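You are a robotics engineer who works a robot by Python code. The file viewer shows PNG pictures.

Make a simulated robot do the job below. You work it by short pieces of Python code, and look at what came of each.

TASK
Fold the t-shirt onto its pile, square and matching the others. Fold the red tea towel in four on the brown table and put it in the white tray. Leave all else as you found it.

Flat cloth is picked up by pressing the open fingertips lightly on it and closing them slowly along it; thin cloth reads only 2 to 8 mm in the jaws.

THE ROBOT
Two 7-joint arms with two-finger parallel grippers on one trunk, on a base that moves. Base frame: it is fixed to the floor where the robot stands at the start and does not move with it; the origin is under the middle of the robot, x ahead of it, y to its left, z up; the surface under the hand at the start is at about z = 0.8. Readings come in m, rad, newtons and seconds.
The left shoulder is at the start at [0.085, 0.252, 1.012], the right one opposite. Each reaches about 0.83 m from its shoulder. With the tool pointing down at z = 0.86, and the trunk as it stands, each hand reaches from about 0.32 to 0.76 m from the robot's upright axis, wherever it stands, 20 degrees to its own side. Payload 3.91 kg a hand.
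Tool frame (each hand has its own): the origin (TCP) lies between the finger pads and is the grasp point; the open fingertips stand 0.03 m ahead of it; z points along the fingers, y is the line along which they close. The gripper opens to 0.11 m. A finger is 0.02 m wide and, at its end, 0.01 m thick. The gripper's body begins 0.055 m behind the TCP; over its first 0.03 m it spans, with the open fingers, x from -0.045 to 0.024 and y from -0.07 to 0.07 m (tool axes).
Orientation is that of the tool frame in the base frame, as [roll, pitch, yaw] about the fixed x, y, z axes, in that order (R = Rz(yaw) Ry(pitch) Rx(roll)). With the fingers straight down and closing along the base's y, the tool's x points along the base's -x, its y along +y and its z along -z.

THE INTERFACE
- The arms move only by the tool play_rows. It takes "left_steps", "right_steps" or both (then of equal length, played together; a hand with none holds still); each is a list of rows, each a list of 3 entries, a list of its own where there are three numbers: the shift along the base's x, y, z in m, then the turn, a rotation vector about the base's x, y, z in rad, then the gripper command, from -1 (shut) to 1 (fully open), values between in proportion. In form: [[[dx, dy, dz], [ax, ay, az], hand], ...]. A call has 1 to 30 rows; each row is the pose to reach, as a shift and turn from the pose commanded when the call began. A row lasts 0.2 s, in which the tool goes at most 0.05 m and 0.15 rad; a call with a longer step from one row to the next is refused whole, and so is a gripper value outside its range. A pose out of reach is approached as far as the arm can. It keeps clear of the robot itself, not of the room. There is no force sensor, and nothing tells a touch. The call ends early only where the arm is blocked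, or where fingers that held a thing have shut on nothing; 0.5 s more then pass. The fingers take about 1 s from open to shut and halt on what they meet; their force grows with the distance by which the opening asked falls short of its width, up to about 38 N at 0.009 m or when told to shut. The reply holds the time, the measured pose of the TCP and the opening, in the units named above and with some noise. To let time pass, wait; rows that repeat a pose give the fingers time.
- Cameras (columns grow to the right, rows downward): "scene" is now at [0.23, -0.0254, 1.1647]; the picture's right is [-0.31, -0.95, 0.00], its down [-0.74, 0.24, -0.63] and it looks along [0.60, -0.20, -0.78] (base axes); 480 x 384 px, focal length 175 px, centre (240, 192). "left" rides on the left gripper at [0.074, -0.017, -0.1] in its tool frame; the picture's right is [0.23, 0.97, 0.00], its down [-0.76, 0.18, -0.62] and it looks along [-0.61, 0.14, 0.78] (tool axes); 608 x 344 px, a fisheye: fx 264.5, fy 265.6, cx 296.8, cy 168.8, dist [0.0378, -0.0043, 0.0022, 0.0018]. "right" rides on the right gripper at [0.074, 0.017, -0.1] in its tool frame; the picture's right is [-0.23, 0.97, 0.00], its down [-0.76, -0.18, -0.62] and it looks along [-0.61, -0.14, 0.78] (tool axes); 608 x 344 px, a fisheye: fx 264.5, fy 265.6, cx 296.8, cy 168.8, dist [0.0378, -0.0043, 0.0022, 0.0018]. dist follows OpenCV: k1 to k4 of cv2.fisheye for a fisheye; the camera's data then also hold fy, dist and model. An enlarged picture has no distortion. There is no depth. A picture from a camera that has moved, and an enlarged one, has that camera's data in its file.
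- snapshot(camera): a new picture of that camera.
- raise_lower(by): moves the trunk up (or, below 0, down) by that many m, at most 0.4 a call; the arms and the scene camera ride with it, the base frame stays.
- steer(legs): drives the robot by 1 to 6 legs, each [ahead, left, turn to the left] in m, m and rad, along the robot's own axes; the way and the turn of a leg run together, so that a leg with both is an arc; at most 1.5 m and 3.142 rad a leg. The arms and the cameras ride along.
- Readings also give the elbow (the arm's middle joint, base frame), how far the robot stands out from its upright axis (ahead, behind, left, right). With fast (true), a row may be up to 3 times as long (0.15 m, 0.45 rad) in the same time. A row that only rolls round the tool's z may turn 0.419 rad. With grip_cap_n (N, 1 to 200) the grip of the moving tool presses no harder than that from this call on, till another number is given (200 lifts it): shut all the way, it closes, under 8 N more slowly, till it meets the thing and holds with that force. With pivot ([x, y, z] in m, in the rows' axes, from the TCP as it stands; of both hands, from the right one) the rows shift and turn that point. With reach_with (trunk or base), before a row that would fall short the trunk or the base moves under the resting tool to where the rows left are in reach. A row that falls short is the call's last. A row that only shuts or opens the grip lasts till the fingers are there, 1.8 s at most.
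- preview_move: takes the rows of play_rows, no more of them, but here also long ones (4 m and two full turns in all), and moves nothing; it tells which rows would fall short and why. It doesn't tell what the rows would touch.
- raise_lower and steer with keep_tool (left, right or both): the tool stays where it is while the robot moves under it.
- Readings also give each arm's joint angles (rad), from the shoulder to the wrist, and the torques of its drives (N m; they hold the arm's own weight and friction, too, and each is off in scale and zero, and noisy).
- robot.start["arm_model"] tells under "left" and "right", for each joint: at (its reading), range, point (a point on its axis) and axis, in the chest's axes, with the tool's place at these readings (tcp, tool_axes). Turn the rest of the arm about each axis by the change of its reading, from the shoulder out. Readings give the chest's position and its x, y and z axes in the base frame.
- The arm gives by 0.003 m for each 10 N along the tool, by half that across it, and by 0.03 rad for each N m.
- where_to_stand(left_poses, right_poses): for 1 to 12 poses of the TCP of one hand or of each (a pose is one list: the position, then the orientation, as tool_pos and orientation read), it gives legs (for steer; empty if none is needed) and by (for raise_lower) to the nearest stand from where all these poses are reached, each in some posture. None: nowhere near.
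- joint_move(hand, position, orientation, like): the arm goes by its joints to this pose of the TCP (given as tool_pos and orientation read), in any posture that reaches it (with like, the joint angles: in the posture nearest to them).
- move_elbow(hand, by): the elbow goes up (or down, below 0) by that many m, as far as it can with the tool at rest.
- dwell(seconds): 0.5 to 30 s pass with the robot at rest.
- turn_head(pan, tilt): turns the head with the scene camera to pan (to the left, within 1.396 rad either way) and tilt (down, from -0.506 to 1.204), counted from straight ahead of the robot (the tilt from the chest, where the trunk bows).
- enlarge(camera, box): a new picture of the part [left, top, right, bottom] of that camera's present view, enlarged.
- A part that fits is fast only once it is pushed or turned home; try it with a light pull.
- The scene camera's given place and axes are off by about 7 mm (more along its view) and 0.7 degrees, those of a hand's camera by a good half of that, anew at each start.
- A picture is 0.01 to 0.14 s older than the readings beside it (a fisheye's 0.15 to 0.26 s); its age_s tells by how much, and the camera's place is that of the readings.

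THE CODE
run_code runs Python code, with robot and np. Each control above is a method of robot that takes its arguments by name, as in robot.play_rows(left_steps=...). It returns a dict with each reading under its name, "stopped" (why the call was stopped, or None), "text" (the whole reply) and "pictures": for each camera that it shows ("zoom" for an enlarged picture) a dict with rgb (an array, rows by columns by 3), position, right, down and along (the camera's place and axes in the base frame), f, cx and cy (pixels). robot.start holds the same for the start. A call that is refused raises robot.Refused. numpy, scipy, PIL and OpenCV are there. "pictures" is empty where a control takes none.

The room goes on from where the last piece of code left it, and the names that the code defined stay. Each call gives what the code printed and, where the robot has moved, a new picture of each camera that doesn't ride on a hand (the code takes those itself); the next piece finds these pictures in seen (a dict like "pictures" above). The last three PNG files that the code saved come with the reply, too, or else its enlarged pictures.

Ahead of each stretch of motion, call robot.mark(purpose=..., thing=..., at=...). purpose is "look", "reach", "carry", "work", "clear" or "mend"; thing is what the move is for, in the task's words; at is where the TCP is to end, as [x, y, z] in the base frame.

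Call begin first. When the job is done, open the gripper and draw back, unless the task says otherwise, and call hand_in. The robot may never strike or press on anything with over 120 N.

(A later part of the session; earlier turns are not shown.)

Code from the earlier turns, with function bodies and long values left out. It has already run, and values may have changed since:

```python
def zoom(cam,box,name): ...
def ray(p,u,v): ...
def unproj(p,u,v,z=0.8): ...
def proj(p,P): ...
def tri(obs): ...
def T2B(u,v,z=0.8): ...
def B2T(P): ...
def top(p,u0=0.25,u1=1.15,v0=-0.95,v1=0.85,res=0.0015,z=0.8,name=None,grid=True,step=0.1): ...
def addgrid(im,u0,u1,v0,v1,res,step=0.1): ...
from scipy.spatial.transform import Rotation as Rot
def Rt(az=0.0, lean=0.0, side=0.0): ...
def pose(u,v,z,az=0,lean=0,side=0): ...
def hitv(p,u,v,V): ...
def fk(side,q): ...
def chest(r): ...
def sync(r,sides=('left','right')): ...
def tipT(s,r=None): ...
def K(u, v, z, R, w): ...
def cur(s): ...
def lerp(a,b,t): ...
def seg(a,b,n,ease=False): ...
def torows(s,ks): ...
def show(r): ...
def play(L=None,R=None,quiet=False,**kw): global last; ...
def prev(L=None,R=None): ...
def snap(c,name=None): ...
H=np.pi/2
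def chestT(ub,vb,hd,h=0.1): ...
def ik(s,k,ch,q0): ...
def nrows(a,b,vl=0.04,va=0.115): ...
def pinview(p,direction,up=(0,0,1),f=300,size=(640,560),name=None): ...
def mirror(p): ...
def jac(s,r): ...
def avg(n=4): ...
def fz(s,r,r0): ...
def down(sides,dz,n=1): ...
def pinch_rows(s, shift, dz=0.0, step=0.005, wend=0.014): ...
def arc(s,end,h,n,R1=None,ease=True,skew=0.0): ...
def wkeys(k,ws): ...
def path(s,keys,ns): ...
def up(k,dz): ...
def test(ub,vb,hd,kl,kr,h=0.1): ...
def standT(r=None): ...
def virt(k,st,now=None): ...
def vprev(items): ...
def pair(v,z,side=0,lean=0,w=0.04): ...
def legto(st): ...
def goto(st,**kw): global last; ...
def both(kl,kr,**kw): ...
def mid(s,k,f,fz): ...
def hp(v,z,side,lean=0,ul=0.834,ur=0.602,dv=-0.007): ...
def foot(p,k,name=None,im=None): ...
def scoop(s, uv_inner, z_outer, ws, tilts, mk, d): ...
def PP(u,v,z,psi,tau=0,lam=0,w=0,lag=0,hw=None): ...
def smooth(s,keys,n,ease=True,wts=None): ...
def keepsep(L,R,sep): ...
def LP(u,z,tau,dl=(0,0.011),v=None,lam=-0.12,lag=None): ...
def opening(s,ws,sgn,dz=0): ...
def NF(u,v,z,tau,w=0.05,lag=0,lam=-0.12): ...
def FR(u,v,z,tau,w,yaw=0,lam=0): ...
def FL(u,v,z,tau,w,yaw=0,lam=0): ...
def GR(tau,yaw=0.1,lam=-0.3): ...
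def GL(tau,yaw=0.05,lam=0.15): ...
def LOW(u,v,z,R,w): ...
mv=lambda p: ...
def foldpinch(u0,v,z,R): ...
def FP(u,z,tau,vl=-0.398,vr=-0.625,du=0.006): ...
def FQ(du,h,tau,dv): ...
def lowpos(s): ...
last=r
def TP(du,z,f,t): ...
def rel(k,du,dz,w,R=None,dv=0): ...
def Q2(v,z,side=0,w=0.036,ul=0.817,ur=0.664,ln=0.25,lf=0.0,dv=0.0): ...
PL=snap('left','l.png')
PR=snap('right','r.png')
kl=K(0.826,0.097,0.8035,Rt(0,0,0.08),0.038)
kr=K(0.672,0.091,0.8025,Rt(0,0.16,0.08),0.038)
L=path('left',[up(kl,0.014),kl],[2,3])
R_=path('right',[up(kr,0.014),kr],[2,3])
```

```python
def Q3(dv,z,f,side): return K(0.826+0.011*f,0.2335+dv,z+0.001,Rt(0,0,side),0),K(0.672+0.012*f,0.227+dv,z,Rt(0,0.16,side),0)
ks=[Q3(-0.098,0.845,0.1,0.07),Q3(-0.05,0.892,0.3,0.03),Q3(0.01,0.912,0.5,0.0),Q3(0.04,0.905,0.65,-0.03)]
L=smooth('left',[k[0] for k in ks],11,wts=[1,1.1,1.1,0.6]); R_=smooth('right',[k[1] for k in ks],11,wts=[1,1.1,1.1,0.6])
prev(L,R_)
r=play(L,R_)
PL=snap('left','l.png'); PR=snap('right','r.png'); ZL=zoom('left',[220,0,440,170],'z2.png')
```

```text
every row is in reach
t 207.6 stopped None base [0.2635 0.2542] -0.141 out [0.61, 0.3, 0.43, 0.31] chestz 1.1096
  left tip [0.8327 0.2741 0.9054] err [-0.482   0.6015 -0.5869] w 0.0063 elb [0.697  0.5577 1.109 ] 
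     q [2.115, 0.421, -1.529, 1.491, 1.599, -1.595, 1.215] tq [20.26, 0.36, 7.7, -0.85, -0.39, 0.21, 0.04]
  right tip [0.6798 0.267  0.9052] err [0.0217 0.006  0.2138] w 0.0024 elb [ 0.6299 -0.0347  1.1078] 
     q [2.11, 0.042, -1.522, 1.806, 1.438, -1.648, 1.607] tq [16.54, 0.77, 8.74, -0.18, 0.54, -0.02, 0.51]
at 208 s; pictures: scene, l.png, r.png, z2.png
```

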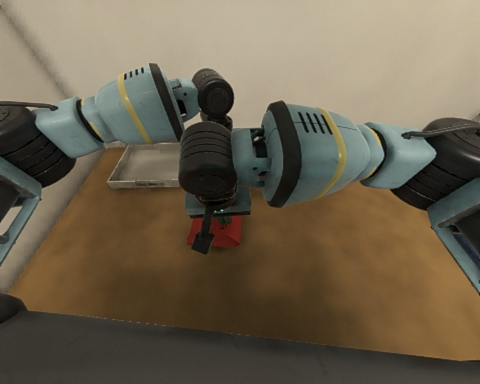

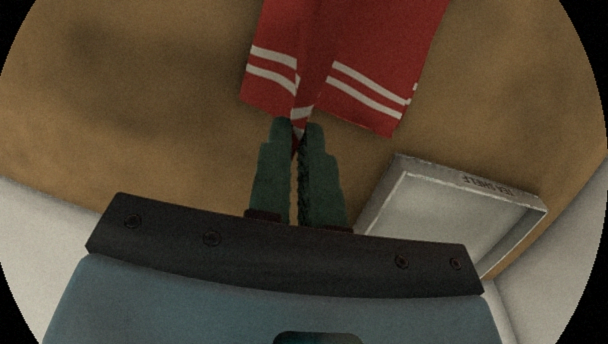

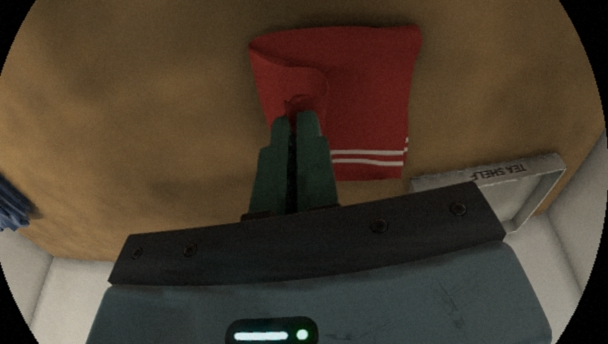

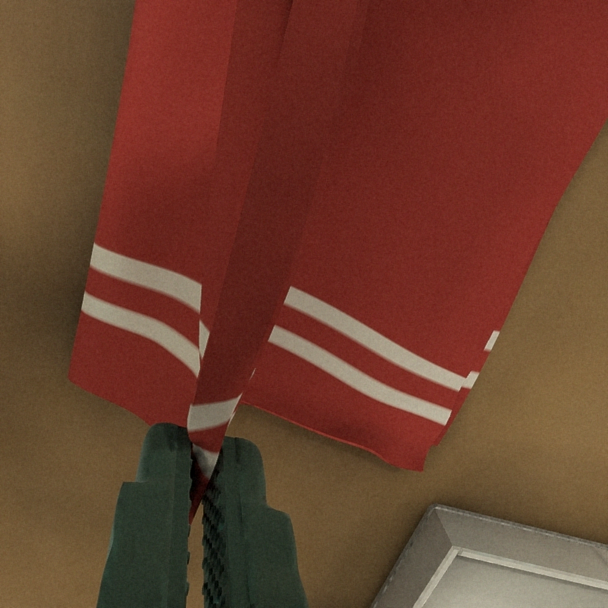

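```python
print('L far-left',B2T(unproj(ZL,[424,440,500,560],[470,443,335,200],0.807)),'fold',B2T(unproj(ZL,[69,135],[378,0],0.808)))
print('R near-left',B2T(unproj(PR,[421,412,402],[28,85,178],0.808)),'fold',B2T(unproj(PR,[248,268],[45,120],0.81)),'near edge',B2T(unproj(PR,[300,370],[29,26],0.808)))
ZR=zoom('right',[230,10,440,190],'z3.png')
```

```text
L far-left [[0.8717 0.3822 0.807 ]
 [0.8577 0.3827 0.807 ]
 [0.8098 0.383  0.807 ]
 [0.7646 0.3784 0.807 ]] fold [[0.8662 0.2239 0.808 ]
 [0.7478 0.232  0.808 ]]
R near-left [[0.67   0.3793 0.808 ]
 [0.7272 0.3722 0.808 ]
 [0.869  0.37   0.808 ]] fold [[0.6577 0.2329 0.81  ]
 [0.7381 0.2264 0.81  ]] near edge [[0.6555 0.2775 0.808 ]
 [0.6632 0.3343 0.808 ]]
at 208 s; pictures: z3.png
```

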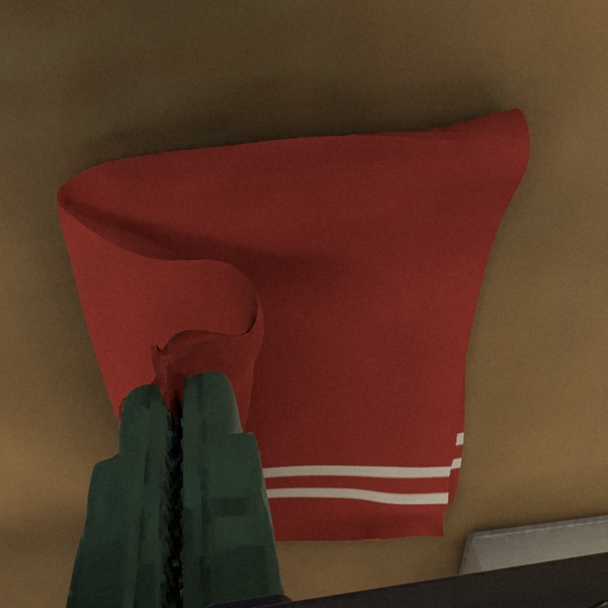

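```python
ks=[Q3(0.075,0.872,0.82,-0.08),Q3(0.102,0.84,0.95,-0.14),Q3(0.1145,0.82,1.0,-0.18)]
L=smooth('left',[k[0] for k in ks],9,wts=[1,1,0.8]); R_=smooth('right',[k[1] for k in ks],9,wts=[1,1,0.8])
prev(L+[Q3(0.135,0.83,1,-0.1)[0]],R_+[Q3(0.135,0.83,1,-0.1)[1]])
r=play(L,R_)
ZR=zoom('right',[170,30,410,210],'z3.png'); ZL=zoom('left',[170,20,410,200],'z2.png')
```

```text
every row is in reach
t 210.3 stopped None base [0.2635 0.2542] -0.141 out [0.6, 0.3, 0.51, 0.32] chestz 1.1095
  left tip [0.8368 0.3497 0.8206] err [-0.2152  1.7237 -0.4174] w 0.0059 elb [0.6664 0.6442 1.059 ] 
     q [1.939, 0.693, -1.539, 1.623, 1.541, -1.356, 1.061] tq [18.76, 1.27, 8.47, -0.57, -0.49, 0.5, -0.05]
  right tip [0.6841 0.3412 0.8209] err [ 0.0962 -0.2954  0.869 ] w 0.0024 elb [0.6186 0.0732 1.047 ] 
     q [1.925, -0.281, -1.62, 1.426, 1.248, -1.721, 1.548] tq [15.12, -1.6, 7.8, 1.05, 0.74, -0.16, 0.6]
at 210 s; pictures: scene, z3.png, z2.png
```

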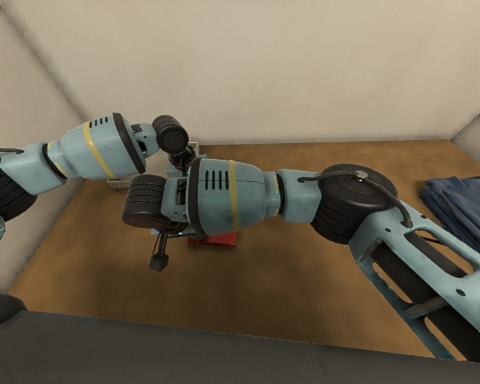

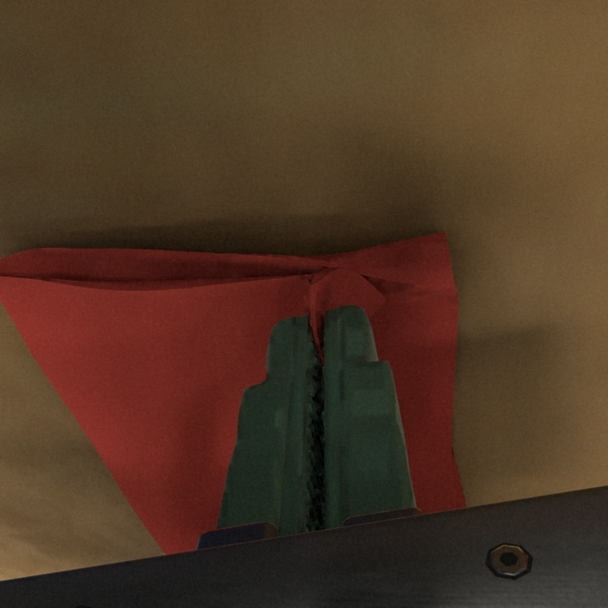

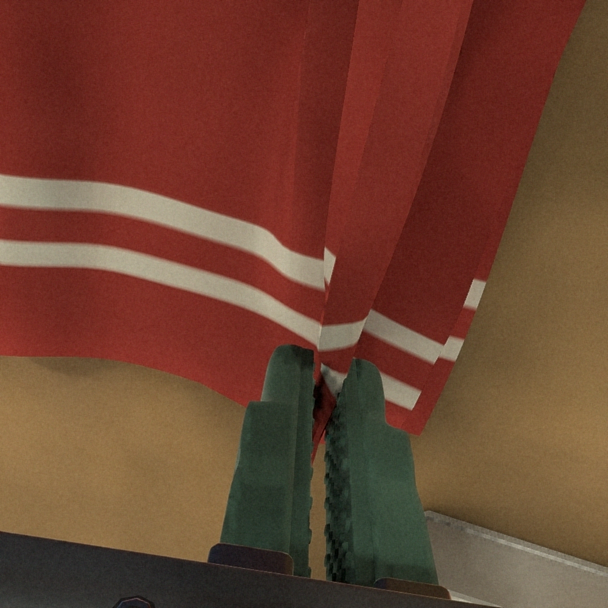

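```python
robot.mark(purpose='clear',thing='red tea towel',at=list(T2B(0.66,0.33,0.91)))
def rel2(s,dv,dz,w,side,du=0):
    k=cur(s); return dict(tip=k['tip']+T2B(du,dv,dz),R=Rt(0,0 if s=='left' else 0.16,side),w=w)
o={s:[rel2(s,0.007,0.0,0.02,-0.17),rel2(s,0.016,0.002,0.04,-0.14),rel2(s,0.024,0.005,0.045,-0.08),rel2(s,0.03,0.012,0.045,-0.02),rel2(s,0.028,0.04,0.045,0.0),rel2(s,0.015,0.075,0.045,0.0)] for s in('left','right')}
prev(o['left'],o['right'])
r=play(o['left'],o['right'])
PL=snap('left','l.png'); PR=snap('right','r.png'); ZR=zoom('right',[130,20,400,220],'z3.png')
```

```text
right hand would fall short: row 2 (row 2: the arm would meet the robot's body; short by 0.006 m and 0.017 rad; another posture of the arm reaches the last pose; with reach_with the robot looks for a place from which the rows are in reach)
t 211.5 stopped None base [0.2635 0.2542] -0.141 out [0.6, 0.3, 0.51, 0.32] chestz 1.1113
  left tip [0.8373 0.3654 0.8226] err [  0.3482   2.3983 -73.3912] w 0.0403 elb [0.6631 0.6507 1.063 ] 
     q [1.944, 0.712, -1.546, 1.63, 1.529, -1.384, 1.052] tq [18.48, 1.17, 7.68, 0.83, 0.04, 0.06, 0.05]
  right tip [0.6837 0.3514 0.8204] err [ -0.2625  -5.0725 -74.5922] w 0.0403 elb [0.6112 0.0814 1.0271] 
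     q [1.843, -0.304, -1.553, 1.395, 1.154, -1.778, 1.513] tq [15.64, -2.06, 7.64, 1.04, 0.0, -0.16, 0.59]
at 212 s; pictures: scene, l.png, r.png, z3.png
```

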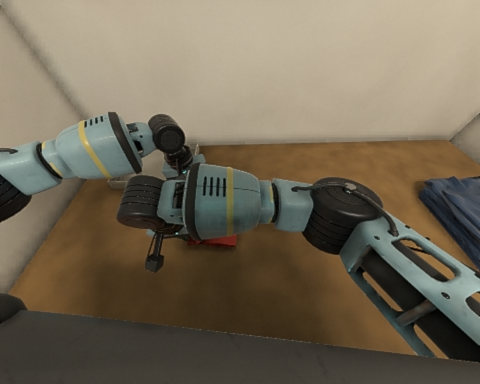

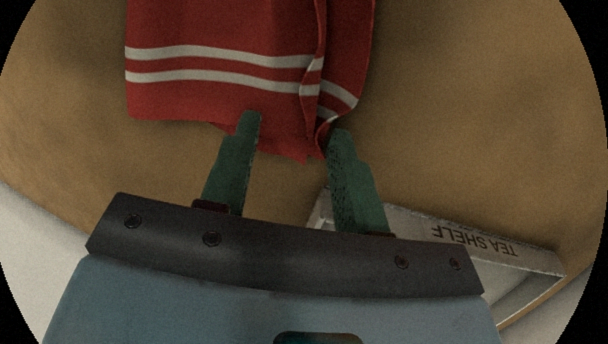

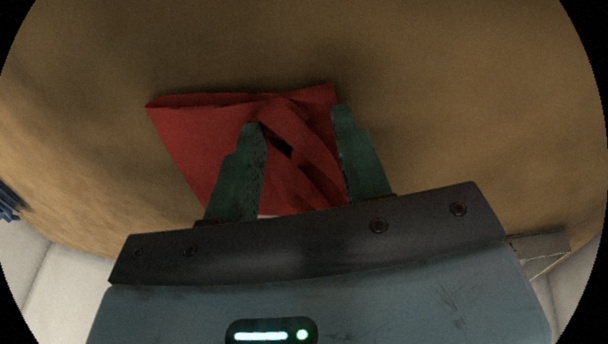

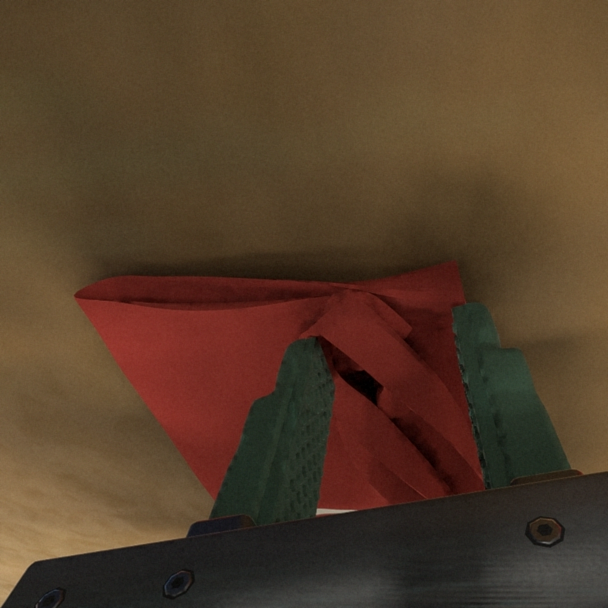

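```python
sync(last)
def INN(u,v,z,side,lean,w=0.04):
    R=Rt(0,lean,side); y=R[:,1]*np.sign(B2T(R[:,1])[1]); return dict(tip=T2B(u,v,z)+y*w/2,R=R,w=w)
kL=[INN(0.837,0.352,0.818,0.0,0),INN(0.837,0.368,0.816,0.1,0),INN(0.836,0.388,0.817,0.18,0),INN(0.83,0.39,0.85,0.2,0),INN(0.82,0.37,0.89,0.15,0)]
kR=[INN(0.684,0.338,0.817,0.0,0.16),INN(0.684,0.358,0.815,0.13,0.16),INN(0.684,0.382,0.816,0.26,0.16),INN(0.678,0.38,0.85,0.3,0.16),INN(0.665,0.35,0.89,0.25,0.16)]
L=path('left',kL,[2,2,2,2,2]); R_=path('right',kR,[2,2,2,2,2])
prev(L,R_)
print([B2T(k['tip']+k['R'][:,1]*0.02*np.sign(B2T(k['R'][:,1])[1])) for k in kL])
```

```text
every row is in reach
[array([0.837, 0.392, 0.818]), array([0.837 , 0.4078, 0.82  ]), array([0.836 , 0.4274, 0.8242]), array([0.83  , 0.4292, 0.8579]), array([0.82  , 0.4096, 0.896 ])]
at 212 s; pictures: scene
```

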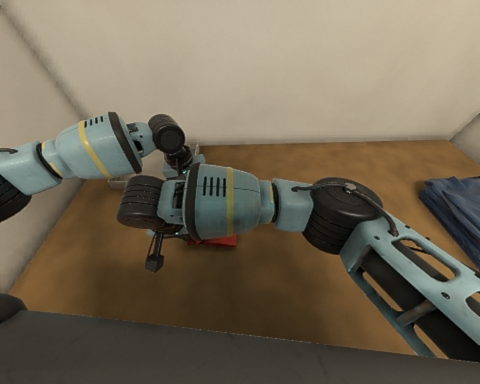

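```python
r=play(L,R_)
PL=snap('left','l.png'); PR=snap('right','r.png'); ZR=zoom('right',[130,0,370,200],'z3.png')
```

```text
t 214.0 stopped None base [0.2635 0.2542] -0.141 out [0.58, 0.3, 0.49, 0.31] chestz 1.1114
  left tip [0.8198 0.3897 0.8933] err [-0.1702 -0.0583  0.356 ] w 0.0403 elb [0.6752 0.6293 1.111 ] 
     q [2.124, 0.646, -1.593, 1.688, 1.536, -1.705, 1.185] tq [17.86, -0.03, 7.55, -0.5, 0.02, -0.17, -0.03]
  right tip [0.6648 0.3691 0.8958] err [-0.2401 -0.2939  0.8092] w 0.0403 elb [0.6196 0.0177 1.0201] 
     q [1.815, -0.115, -1.328, 1.737, 1.161, -1.63, 1.623] tq [16.14, -2.31, 7.89, 0.62, 0.11, 0.13, 0.61]
at 214 s; pictures: scene, l.png, r.png, z3.png
```

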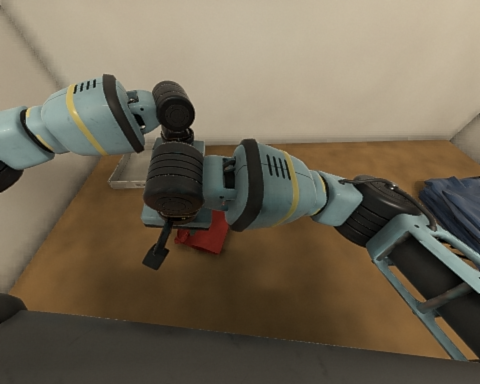

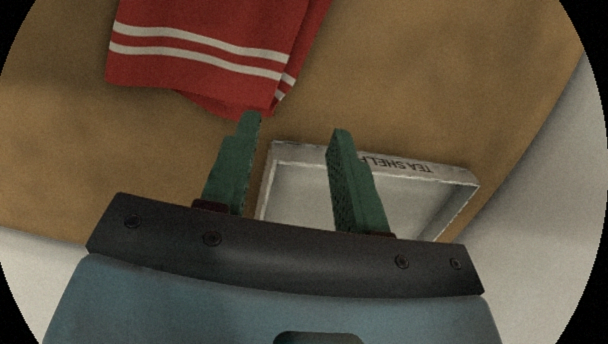

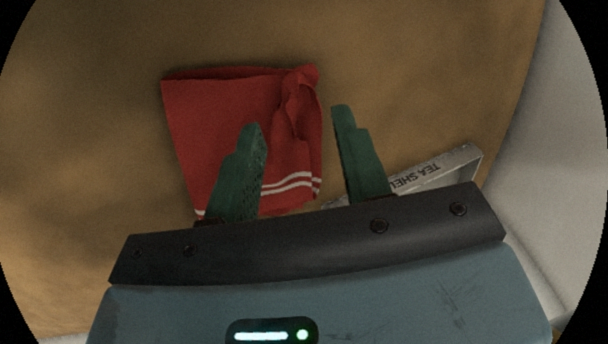

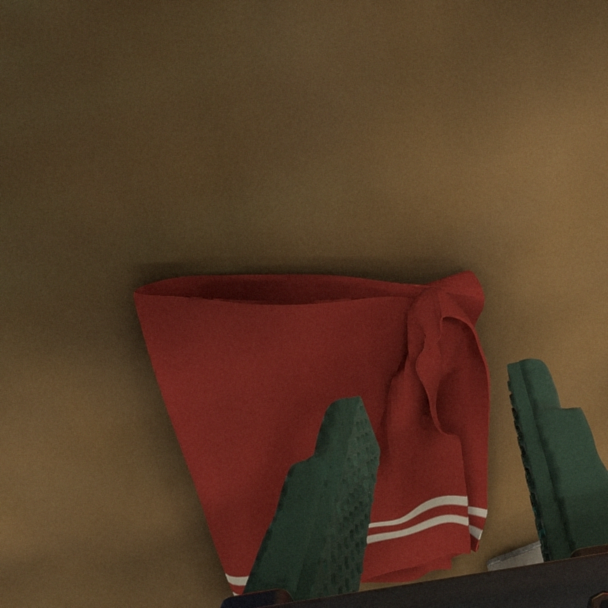

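```python
st=standT()
kr=virt(K(0.47,-0.24,0.97,Rt(0.3,0.2,0),0.06),(0,0,0))
print(B2T(kr['tip']))
R_=seg(cur('right'),kr,nrows(cur('right'),kr),True); prev(None,R_)
r=play(None,R_)
ZS=zoom('scene',[155,170,265,258],'z1.png')
top(ZS,u0=0.58,u1=0.92,v0=0.15,v1=0.5,res=0.0006,name='t1.png',step=0.05,z=0.808);
```

```text
[ 0.6951 -0.0495  0.97  ]
every row is in reach
t 217.0 stopped None base [0.2635 0.2543] -0.141 out [0.58, 0.3, 0.49, 0.58] chestz 1.1105
  left tip [0.8199 0.3901 0.8931] err [-0.0747  0.2893  0.156 ] w 0.0403 elb [0.6752 0.6303 1.11  ] 
     q [2.126, 0.648, -1.592, 1.688, 1.538, -1.707, 1.185] tq [17.99, -0.42, 7.53, -0.32, -0.03, -0.09, 0.03]
  right tip [ 0.6947 -0.0501  0.9704] err [-0.4269 -0.6641  0.3921] w 0.0605 elb [ 0.4732 -0.2868  1.0812] 
     q [1.936, 0.949, -1.103, 2.108, 1.518, -1.773, 0.808] tq [15.43, 2.11, 7.58, -0.59, 0.02, 0.05, 0.64]
at 217 s; pictures: scene, z1.png, t1.png
```

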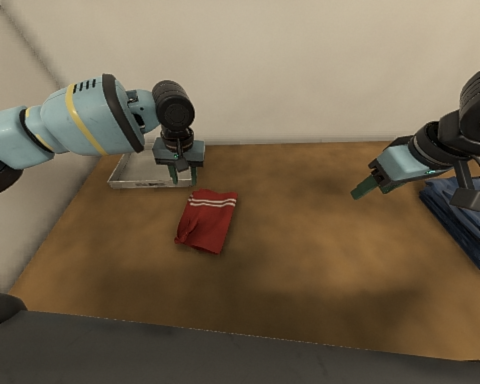

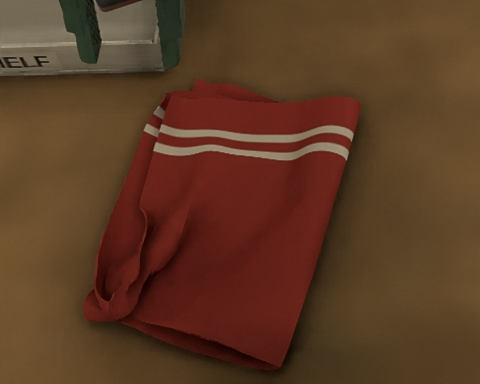

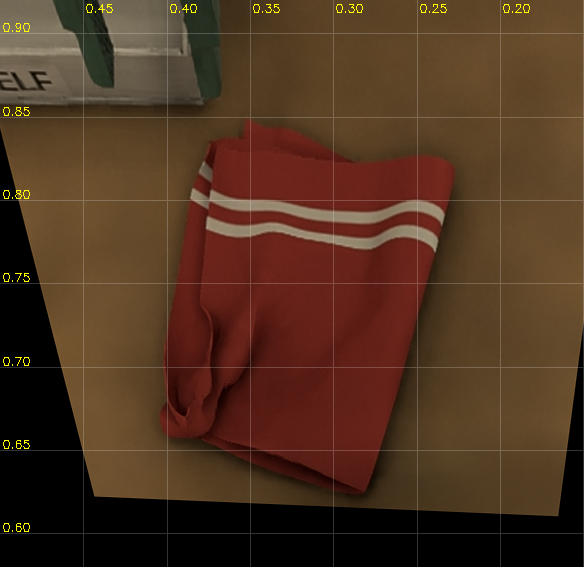

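```python
AZ=-0.265; nrm=np.array([-np.sin(AZ),np.cos(AZ)])
def GP(z,w=0.04,pl=(0.819,0.246),pr=(0.657,0.2785),off=0.014,side=0.12):
    return K(pl[0]+nrm[0]*off,pl[1]+nrm[1]*off,z,Rt(AZ,0,side),w),K(pr[0]+nrm[0]*off,pr[1]+nrm[1]*off,z,Rt(AZ,0.16,side),w)
def TR(u,z,tau,vc=0.523,hw=0.082,w=0):
    return K(u+0.004,vc+hw,z+0.001,Rt(H,0.0,-tau),w),K(u-0.004,vc-hw,z,Rt(H,0.16,-tau),w)
qL=last['left_joint angles']; qR=last['right_joint angles']
for G in [(0.278,0.26,0.35),(0.278,0.29,0.3)]:
    print(G); ks=[TR(0.985,1.0,0.7),TR(0.99,0.93,0.7),TR(0.918,0.82,0.35)]
    for k in ks: test(*G,*k)
    vprev([(standT(),*GP(0.85)),(standT(),*GP(0.804))]+[(G,*k) for k in ks])
```

```text
(0.278, 0.26, 0.35)
   left [ 2.13  0.24 -1.43  0.93  1.26 -1.06  1.96] 0.0 0.0 elbow [0.55 0.68 1.13]
   right [ 2.17  0.25 -1.53  1.29  0.98 -1.37 -0.2 ] 0.0 0.0 elbow [0.76 0.11 1.14]
   left [ 2.02  0.23 -1.45  0.92  1.19 -0.96  1.98] 0.0 0.0 elbow [0.55 0.68 1.09]
   right [ 2.07  0.25 -1.59  1.28  0.9  -1.28 -0.14] 0.0 0.0 elbow [0.76 0.11 1.1 ]
   left [ 1.93  0.24 -1.53  0.92  1.32 -1.16  1.94] 0.0 0.0 elbow [0.55 0.68 1.06]
   right [ 1.89  0.24 -1.52  1.28  1.07 -1.3  -0.17] 0.0 0.0 elbow [0.75 0.11 1.04]
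every row is in reach
(0.278, 0.29, 0.3)
   left [ 2.11  0.3  -1.41  1.06  1.19 -1.11  2.08] 0.0 0.0 elbow [0.56 0.71 1.12]
   right [ 2.17  0.26 -1.52  1.32  0.98 -1.36 -0.22] 0.0 0.0 elbow [0.75 0.11 1.14]
   left [ 2.    0.29 -1.42  1.05  1.1  -1.02  2.11] 0.0 0.0 elbow [0.56 0.71 1.08]
   right [ 2.07  0.26 -1.58  1.32  0.9  -1.26 -0.16] 0.0 0.0 elbow [0.75 0.11 1.1 ]
   left [ 1.92  0.3  -1.52  1.05  1.27 -1.19  2.06] 0.0 0.0 elbow [0.56 0.71 1.05]
   right [ 1.89  0.26 -1.52  1.31  1.08 -1.3  -0.19] 0.0 0.0 elbow [0.75 0.11 1.04]
every row is in reach
at 217 s; pictures: scene
```

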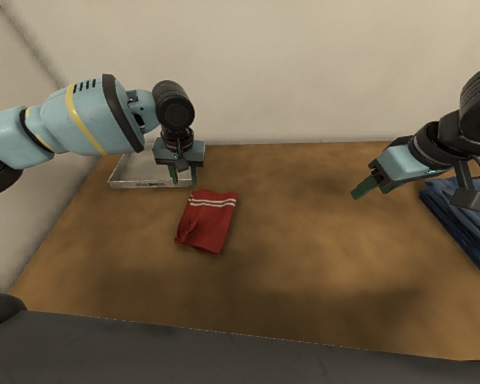

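```python
robot.mark(purpose='reach',thing='red tea towel',at=list(T2B(0.66,0.29,0.835)))
kl,kr=GP(0.845)
n=max(nrows(cur('left'),kl),nrows(cur('right'),kr))+1
L=seg(cur('left'),kl,n,True); R_=seg(cur('right'),kr,n,True); prev(L,R_)
r=play(L,R_)
ZR=zoom('right',[190,30,410,210],'z3.png'); ZL=zoom('left',[190,20,410,200],'z2.png')
```

```text
every row is in reach
t 219.7 stopped None base [0.2635 0.2542] -0.141 out [0.6, 0.3, 0.39, 0.31] chestz 1.1097
  left tip [0.8227 0.2596 0.8455] err [0.0042 0.1222 0.5446] w 0.0403 elb [0.7022 0.5192 1.085 ] 
     q [2.051, 0.305, -1.623, 1.456, 1.47, -1.609, 1.033] tq [19.1, 0.05, 7.27, 0.61, -0.15, 0.01, 0.09]
  right tip [0.6604 0.2913 0.845 ] err [-0.2193 -0.6978 -0.0188] w 0.0413 elb [ 0.6167 -0.0297  1.007 ] 
     q [1.794, 0.03, -1.436, 1.873, 1.131, -1.707, 1.894] tq [15.6, -0.97, 8.39, 1.1, -0.06, 0.16, 0.49]
at 220 s; pictures: scene, z3.png, z2.png
```

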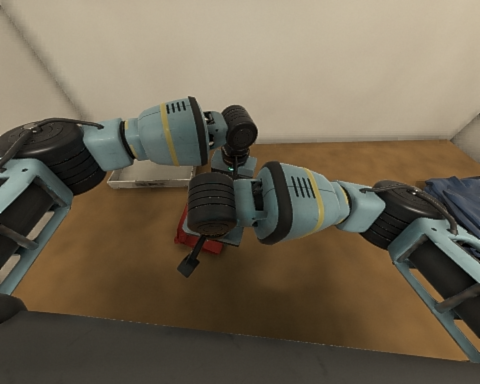

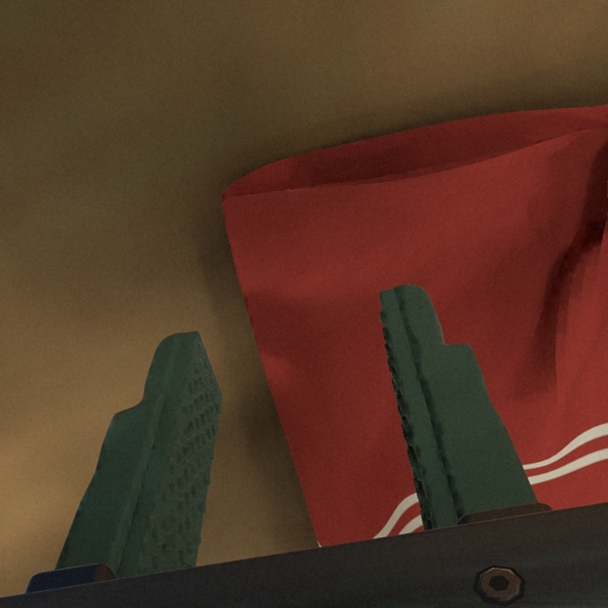

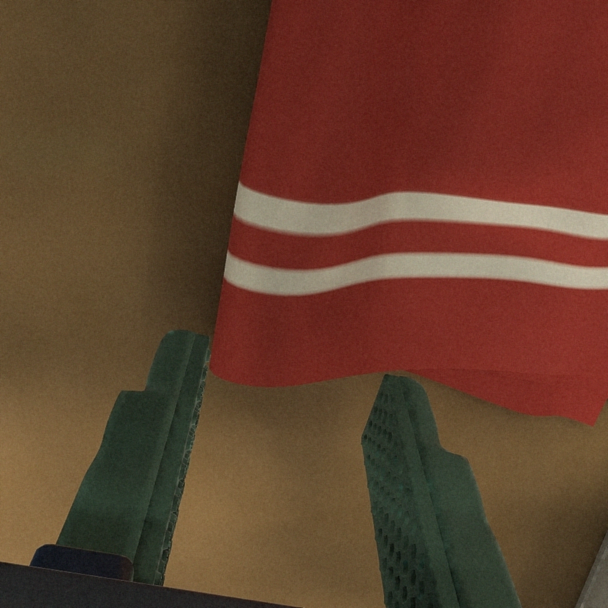

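```python
eL=B2T(unproj(ZL,[211,238,270],[368,190,5],0.812)); eR=B2T(unproj(ZR,[223,250,315],[193,320,540],0.81)); print(eL,eR)
tng=np.array([np.cos(AZ),np.sin(AZ)])
pl_=eL[0,:2]-tng*0.021; pr_=eR[0,:2]+tng*0.022; print(pl_,pr_,np.linalg.norm(pl_-pr_))
kl,kr=GP(0.8035,0.038,pl_,pr_,0.013,0.12)
foot(ZL,kl,'z2.png'); foot(ZR,kr,'z3.png');
```

```text
[[0.8377 0.2385 0.812 ]
 [0.789  0.2509 0.812 ]
 [0.7533 0.2608 0.812 ]] [[0.6345 0.2925 0.81  ]
 [0.6701 0.2789 0.81  ]
 [0.7802 0.2449 0.81  ]]
[0.8174 0.244 ] [0.6557 0.2867] 0.1672365843310442
at 220 s; pictures: z2.png, z3.png
```

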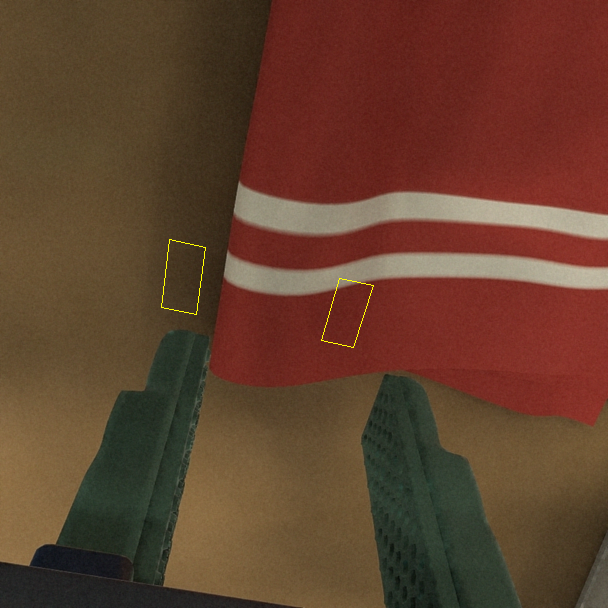

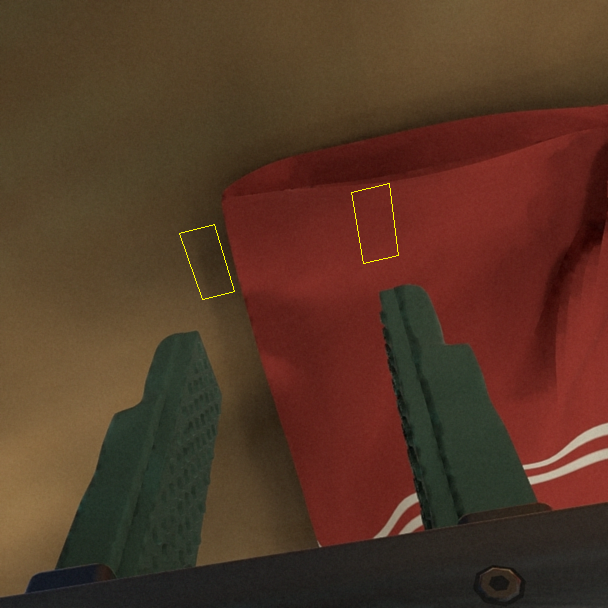

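```python
pl_=eL[0,:2]-tng*0.022; pr_=eR[0,:2]+tng*0.026-nrm*0.002
kl,kr=GP(0.8032,0.035,pl_,pr_,0.0115,0.13)
r=play(path('left',[up(kl,0.016),kl],[2,3]),path('right',[up(kr,0.016),kr],[2,3]))
e=[(tipT(s,r)-tipT(s))[2] for s in('left','right')]
robot.mark(purpose='carry',thing='red tea towel',at=list(T2B(0.914,0.44,0.85)))
d=(nrm[0],nrm[1],-0.08)
r=play(pinch_rows('left',d,e[0]-0.0028,step=0.0045,wend=0.017),pinch_rows('right',d,e[1]-0.0028,step=0.0045,wend=0.017))
ZR=zoom('right',[200,40,420,210],'z3.png'); ZL=zoom('left',[200,40,420,200],'z2.png')
```

```text
t 221.2 stopped None base [0.2635 0.2543] -0.141 out [0.59, 0.3, 0.38, 0.31] chestz 1.1107
  left tip [0.8194 0.2548 0.8068] err [-0.0349 -0.5707  3.5714] w 0.0343 elb [0.7006 0.5114 1.0681] 
     q [1.998, 0.279, -1.67, 1.424, 1.431, -1.55, 1.038] tq [16.95, 0.25, 5.49, 0.56, -0.11, 0.33, 0.06]
  right tip [0.6619 0.2946 0.806 ] err [-0.159  -0.202   2.8479] w 0.0343 elb [ 0.6092 -0.0299  0.986 ] 
     q [1.731, 0.035, -1.499, 1.843, 1.044, -1.642, 1.876] tq [14.35, -1.88, 6.37, 0.97, 0.28, 0.05, 0.65]
t 222.9 stopped None base [0.2635 0.2542] -0.141 out [0.59, 0.3, 0.39, 0.31] chestz 1.1106
  left tip [0.8221 0.2677 0.8072] err [-1.131  -1.7052  4.3529] w 0.0112 elb [0.7008 0.5242 1.0679] 
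     q [1.997, 0.319, -1.667, 1.454, 1.424, -1.546, 1.031] tq [16.04, 1.97, 4.45, -0.99, -0.53, 0.02, 0.03]
  right tip [0.6655 0.3081 0.8054] err [-0.3429 -0.7561  3.2727] w 0.0073 elb [ 0.6102 -0.0169  0.986 ] 
     q [1.73, -0.005, -1.499, 1.792, 1.038, -1.639, 1.868] tq [13.16, -2.53, 6.03, 1.29, 0.44, 0.48, 0.63]
at 223 s; pictures: scene, z3.png, z2.png
```

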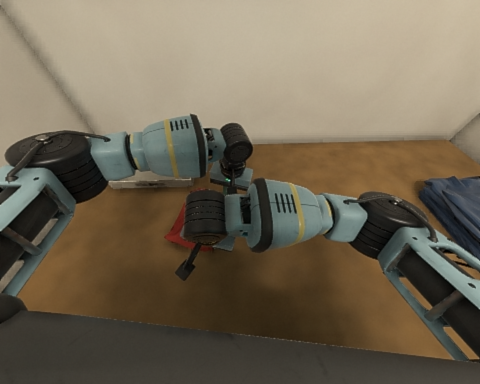

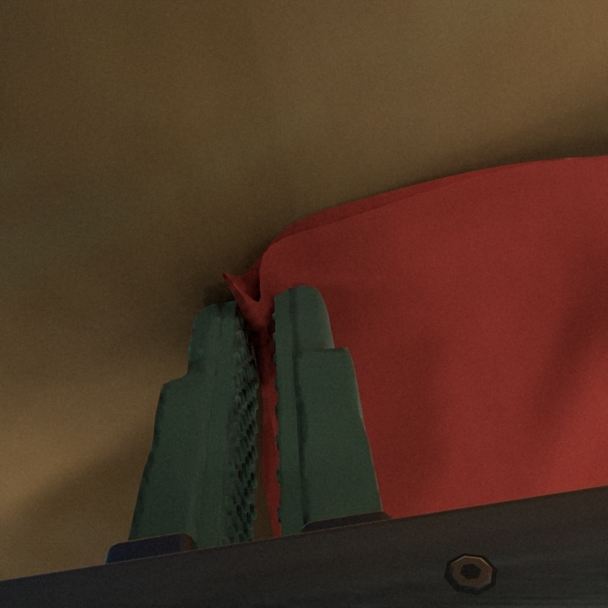

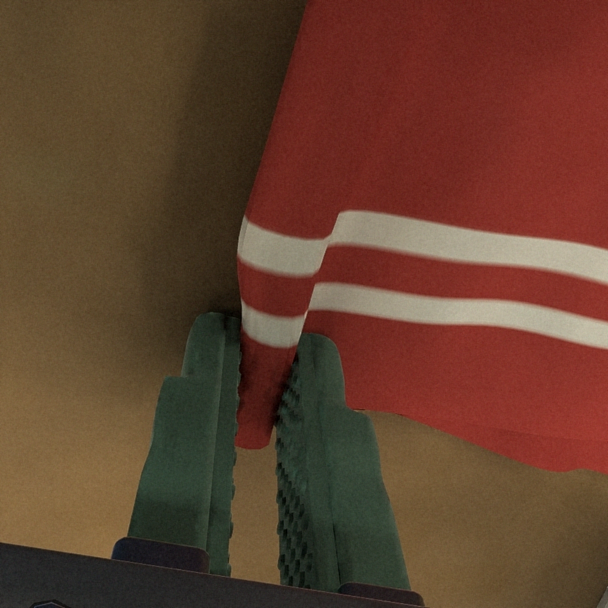

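```python
G=(0.278,0.225,0.33); HT=0.081
def TT(u,v,z,psi,tau,ll=0.0,lr=0.16):
    c,s=np.cos(psi),np.sin(psi); return K(u+HT*c,v+HT*s,z+0.001,Rt(psi,ll,-tau),0),K(u-HT*c,v-HT*s,z,Rt(psi,lr,-tau),0)
def TR(u,z,tau,vc=0.523,w=0): return K(u+0.004,vc+HT,z+0.001,Rt(H,0.0,-tau),w),K(u-0.004,vc-HT,z,Rt(H,0.16,-tau),w)
end=tuple(virt(k,G) for k in TR(0.915,0.995,0.28)); print([B2T(k['tip']) for k in end])
ks=[TT(0.752,0.31,0.86,-0.24,-0.1),TT(0.78,0.30,0.95,0.0,0.0,0.05),TT(0.87,0.25,0.99,0.6,0.15,0.05),end]
L=smooth('left',[k[0] for k in ks],20,wts=[0.7,0.9,1.2,1.2]); R_=smooth('right',[k[1] for k in ks],20,wts=[0.7,0.9,1.2,1.2]); keepsep(L,R_,0.162)
print(max(np.linalg.norm(Rot.from_matrix(a['R']@b['R'].T).as_rotvec()) for a,b in zip(L[1:],L[:-1])))
prev(L,R_)
```

```text
[array([1.0067, 0.3011, 0.996 ]), array([0.9261, 0.1603, 0.995 ])]
0.13963497679940284
every row is in reach
at 223 s; pictures: scene
```

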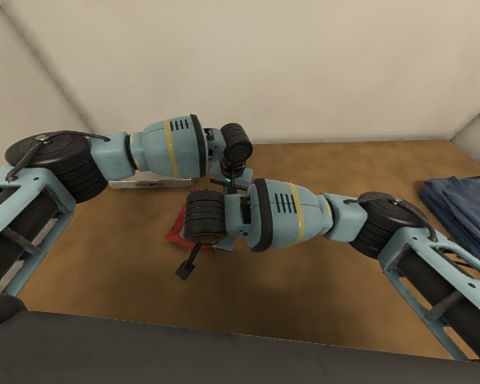

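```python
r=play(L,R_)
PL=snap('left','l.png'); PR=snap('right','r.png'); ZS=zoom('scene',[180,70,310,174],'z1.png')
e=np.array(B2T(r['left_elbow']))[:2]-np.array(standT()[:2]); a=G[2]-standT()[2]; print('elbow v after turn',G[1]+np.sin(a)*e[0]+np.cos(a)*e[1])
```

```text
t 227.4 stopped None base [0.2635 0.2542] -0.141 out [0.77, 0.3, 0.37, 0.31] chestz 1.1134
  left tip [1.0067 0.3011 0.9955] err [ 0.0182  0.1092 -0.4673] w 0.0101 elb [0.6995 0.4934 1.1472] 
     q [2.206, 0.225, -1.428, 0.756, 1.47, -1.503, 1.775] tq [23.28, 0.16, 4.73, 0.26, -0.07, 0.22, 0.0]
  right tip [0.9258 0.1604 0.9949] err [-0.2921 -0.0522 -0.0791] w 0.0032 elb [ 0.6261 -0.039   1.1449] 
     q [2.196, 0.054, -1.419, 0.995, 1.358, -1.529, -0.335] tq [23.08, 2.4, 6.87, -0.67, -0.13, 0.14, 0.61]
elbow v after turn 0.6359896639998289
at 229 s; pictures: scene, l.png, r.png, z1.png
```

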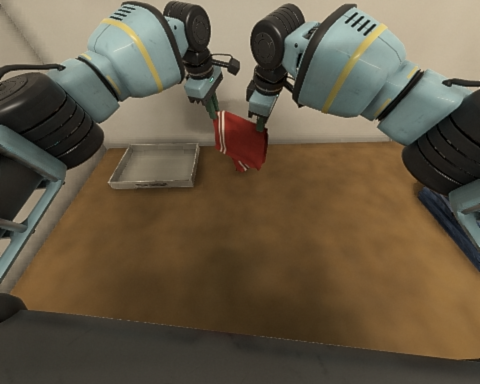

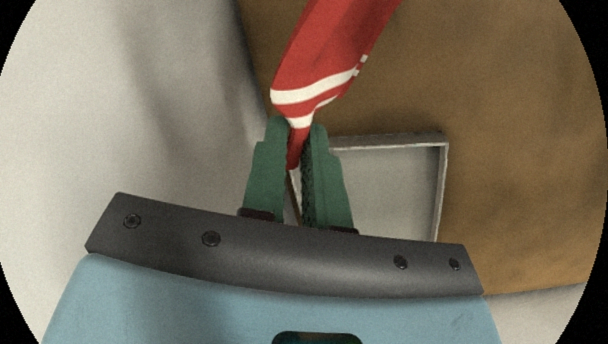

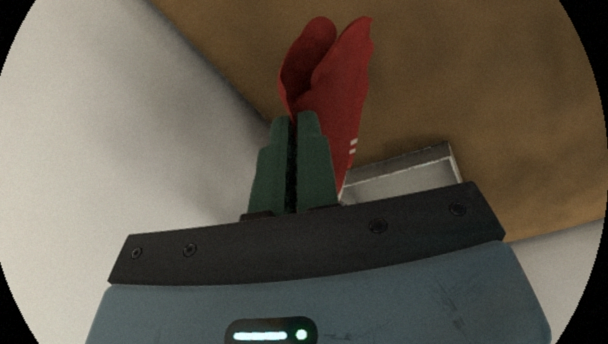

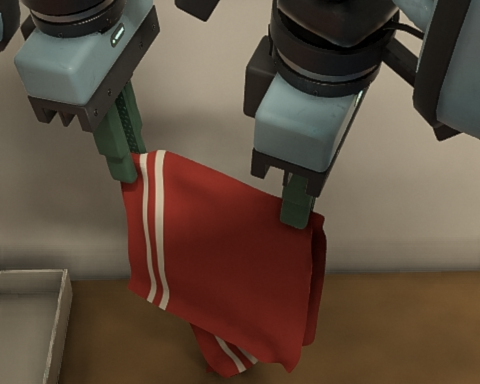

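```python
ZS=zoom('scene',[200,100,290,180],'z1.png'); ZR=zoom('right',[250,5,420,200],'z3.png'); ZL=zoom('left',[240,0,420,180],'z2.png')
```

```text
at 229 s; pictures: z1.png, z3.png, z2.png
```

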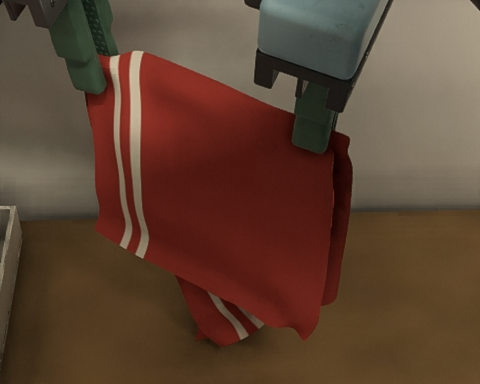

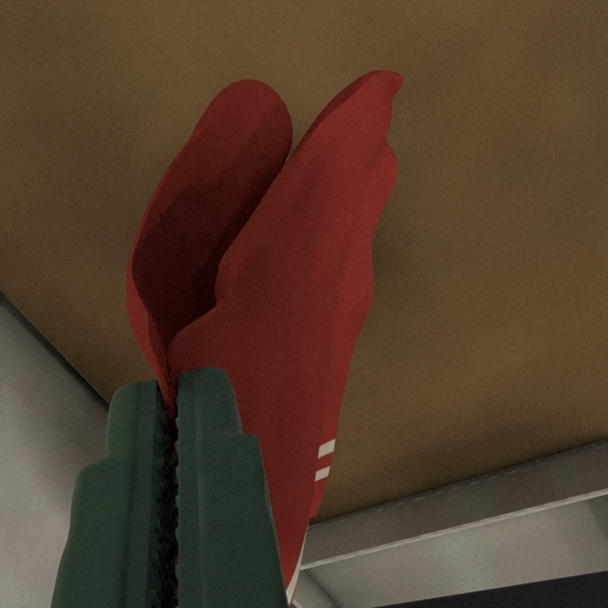

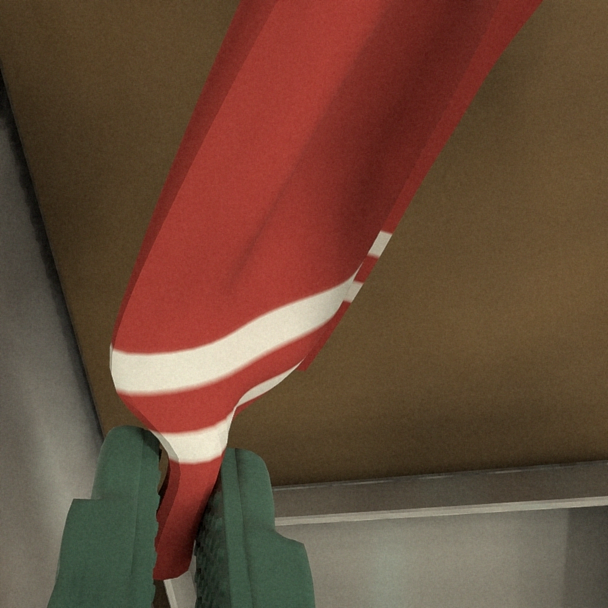

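```python
robot.mark(purpose='mend',thing='red tea towel',at=list(T2B(0.70,0.125,0.85)))
PS=H-0.22
ks=[TT(0.905,0.265,1.02,1.2,0.22,0,0.1),TT(0.85,0.30,0.99,PS,0.2,0,0.05),TT(0.815,0.235,0.932,PS,0.25,0,0.05),TT(0.772,0.215,0.888,PS,0.32,0,0.08),TT(0.733,0.218,0.843,PS,0.4,0,0.1),TT(0.718,0.221,0.82,PS,0.45,0,0.1)]
w_=[1,1,1.3,1,1,0.6]
L=smooth('left',[k[0] for k in ks],24,wts=w_); R_=smooth('right',[k[1] for k in ks],24,wts=w_); keepsep(L,R_,0.162)
qL=last['left_joint angles']; qR=last['right_joint angles']; test(*standT(),*ks[1]); test(*standT(),*ks[-1])
prev(L,R_)
```

```text
left [ 2.2   0.7  -1.44  1.65  1.52 -1.65  2.44] 0.0 0.0 elbow [0.66 0.64 1.14]
   right [ 2.2   0.05 -1.42  1.29  1.45 -1.66 -0.27] 0.0 0.0 elbow [ 0.63 -0.04  1.15]
   left [ 1.62  0.63 -1.39  2.23  0.77 -1.66  2.98] 0.0 0.0 elbow [0.65 0.63 0.98]
   right [ 1.86  0.46 -1.65  2.18  0.84 -1.55  0.23] 0.0 0.0 elbow [ 0.58 -0.17  1.03]
every row is in reach
at 229 s; pictures: scene
```

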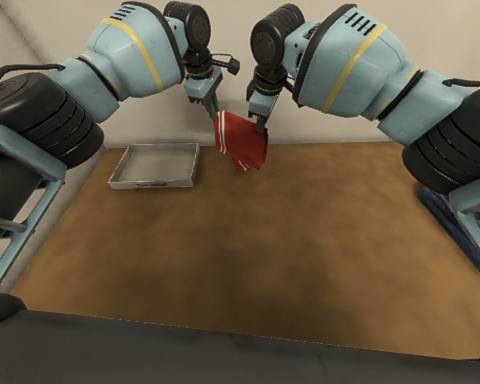

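```python
ks=[TT(0.925,0.265,1.02,1.2,0.24,0,0.1),TT(0.885,0.295,0.99,PS,0.22,0,0.05),TT(0.855,0.23,0.932,PS,0.25,0,0.05),TT(0.812,0.21,0.888,PS,0.3,0,0.08),TT(0.773,0.213,0.843,PS,0.34,0,0.1),TT(0.758,0.216,0.819,PS,0.38,0,0.1)]
L=smooth('left',[k[0] for k in ks],22,wts=w_); R_=smooth('right',[k[1] for k in ks],22,wts=w_); keepsep(L,R_,0.162)
prev(L,R_)
r=play(L,R_)
PL=snap('left','l.png'); PR=snap('right','r.png'); ZS=zoom('scene',[185,155,305,251],'z1.png')
```

```text
every row is in reach
t 234.0 stopped None base [0.2635 0.2542] -0.141 out [0.52, 0.3, 0.48, 0.43] chestz 1.11
  left tip [0.7749 0.2944 0.8202] err [-0.8028 -0.6296  0.2135] w 0.0101 elb [0.6785 0.6166 1.0649] 
     q [1.983, 0.604, -1.688, 2.056, 1.031, -1.401, 3.019] tq [16.4, -0.24, 7.41, 0.65, -0.28, 0.06, -0.01]
  right tip [0.7398 0.1369 0.8197] err [-0.5615 -0.0846  0.6569] w 0.0032 elb [ 0.5836 -0.1657  1.0449] 
     q [1.922, 0.456, -1.63, 2.019, 0.988, -1.454, 0.091] tq [17.31, 1.15, 8.06, -0.06, -0.04, 0.0, 0.49]
at 234 s; pictures: scene, l.png, r.png, z1.png
```

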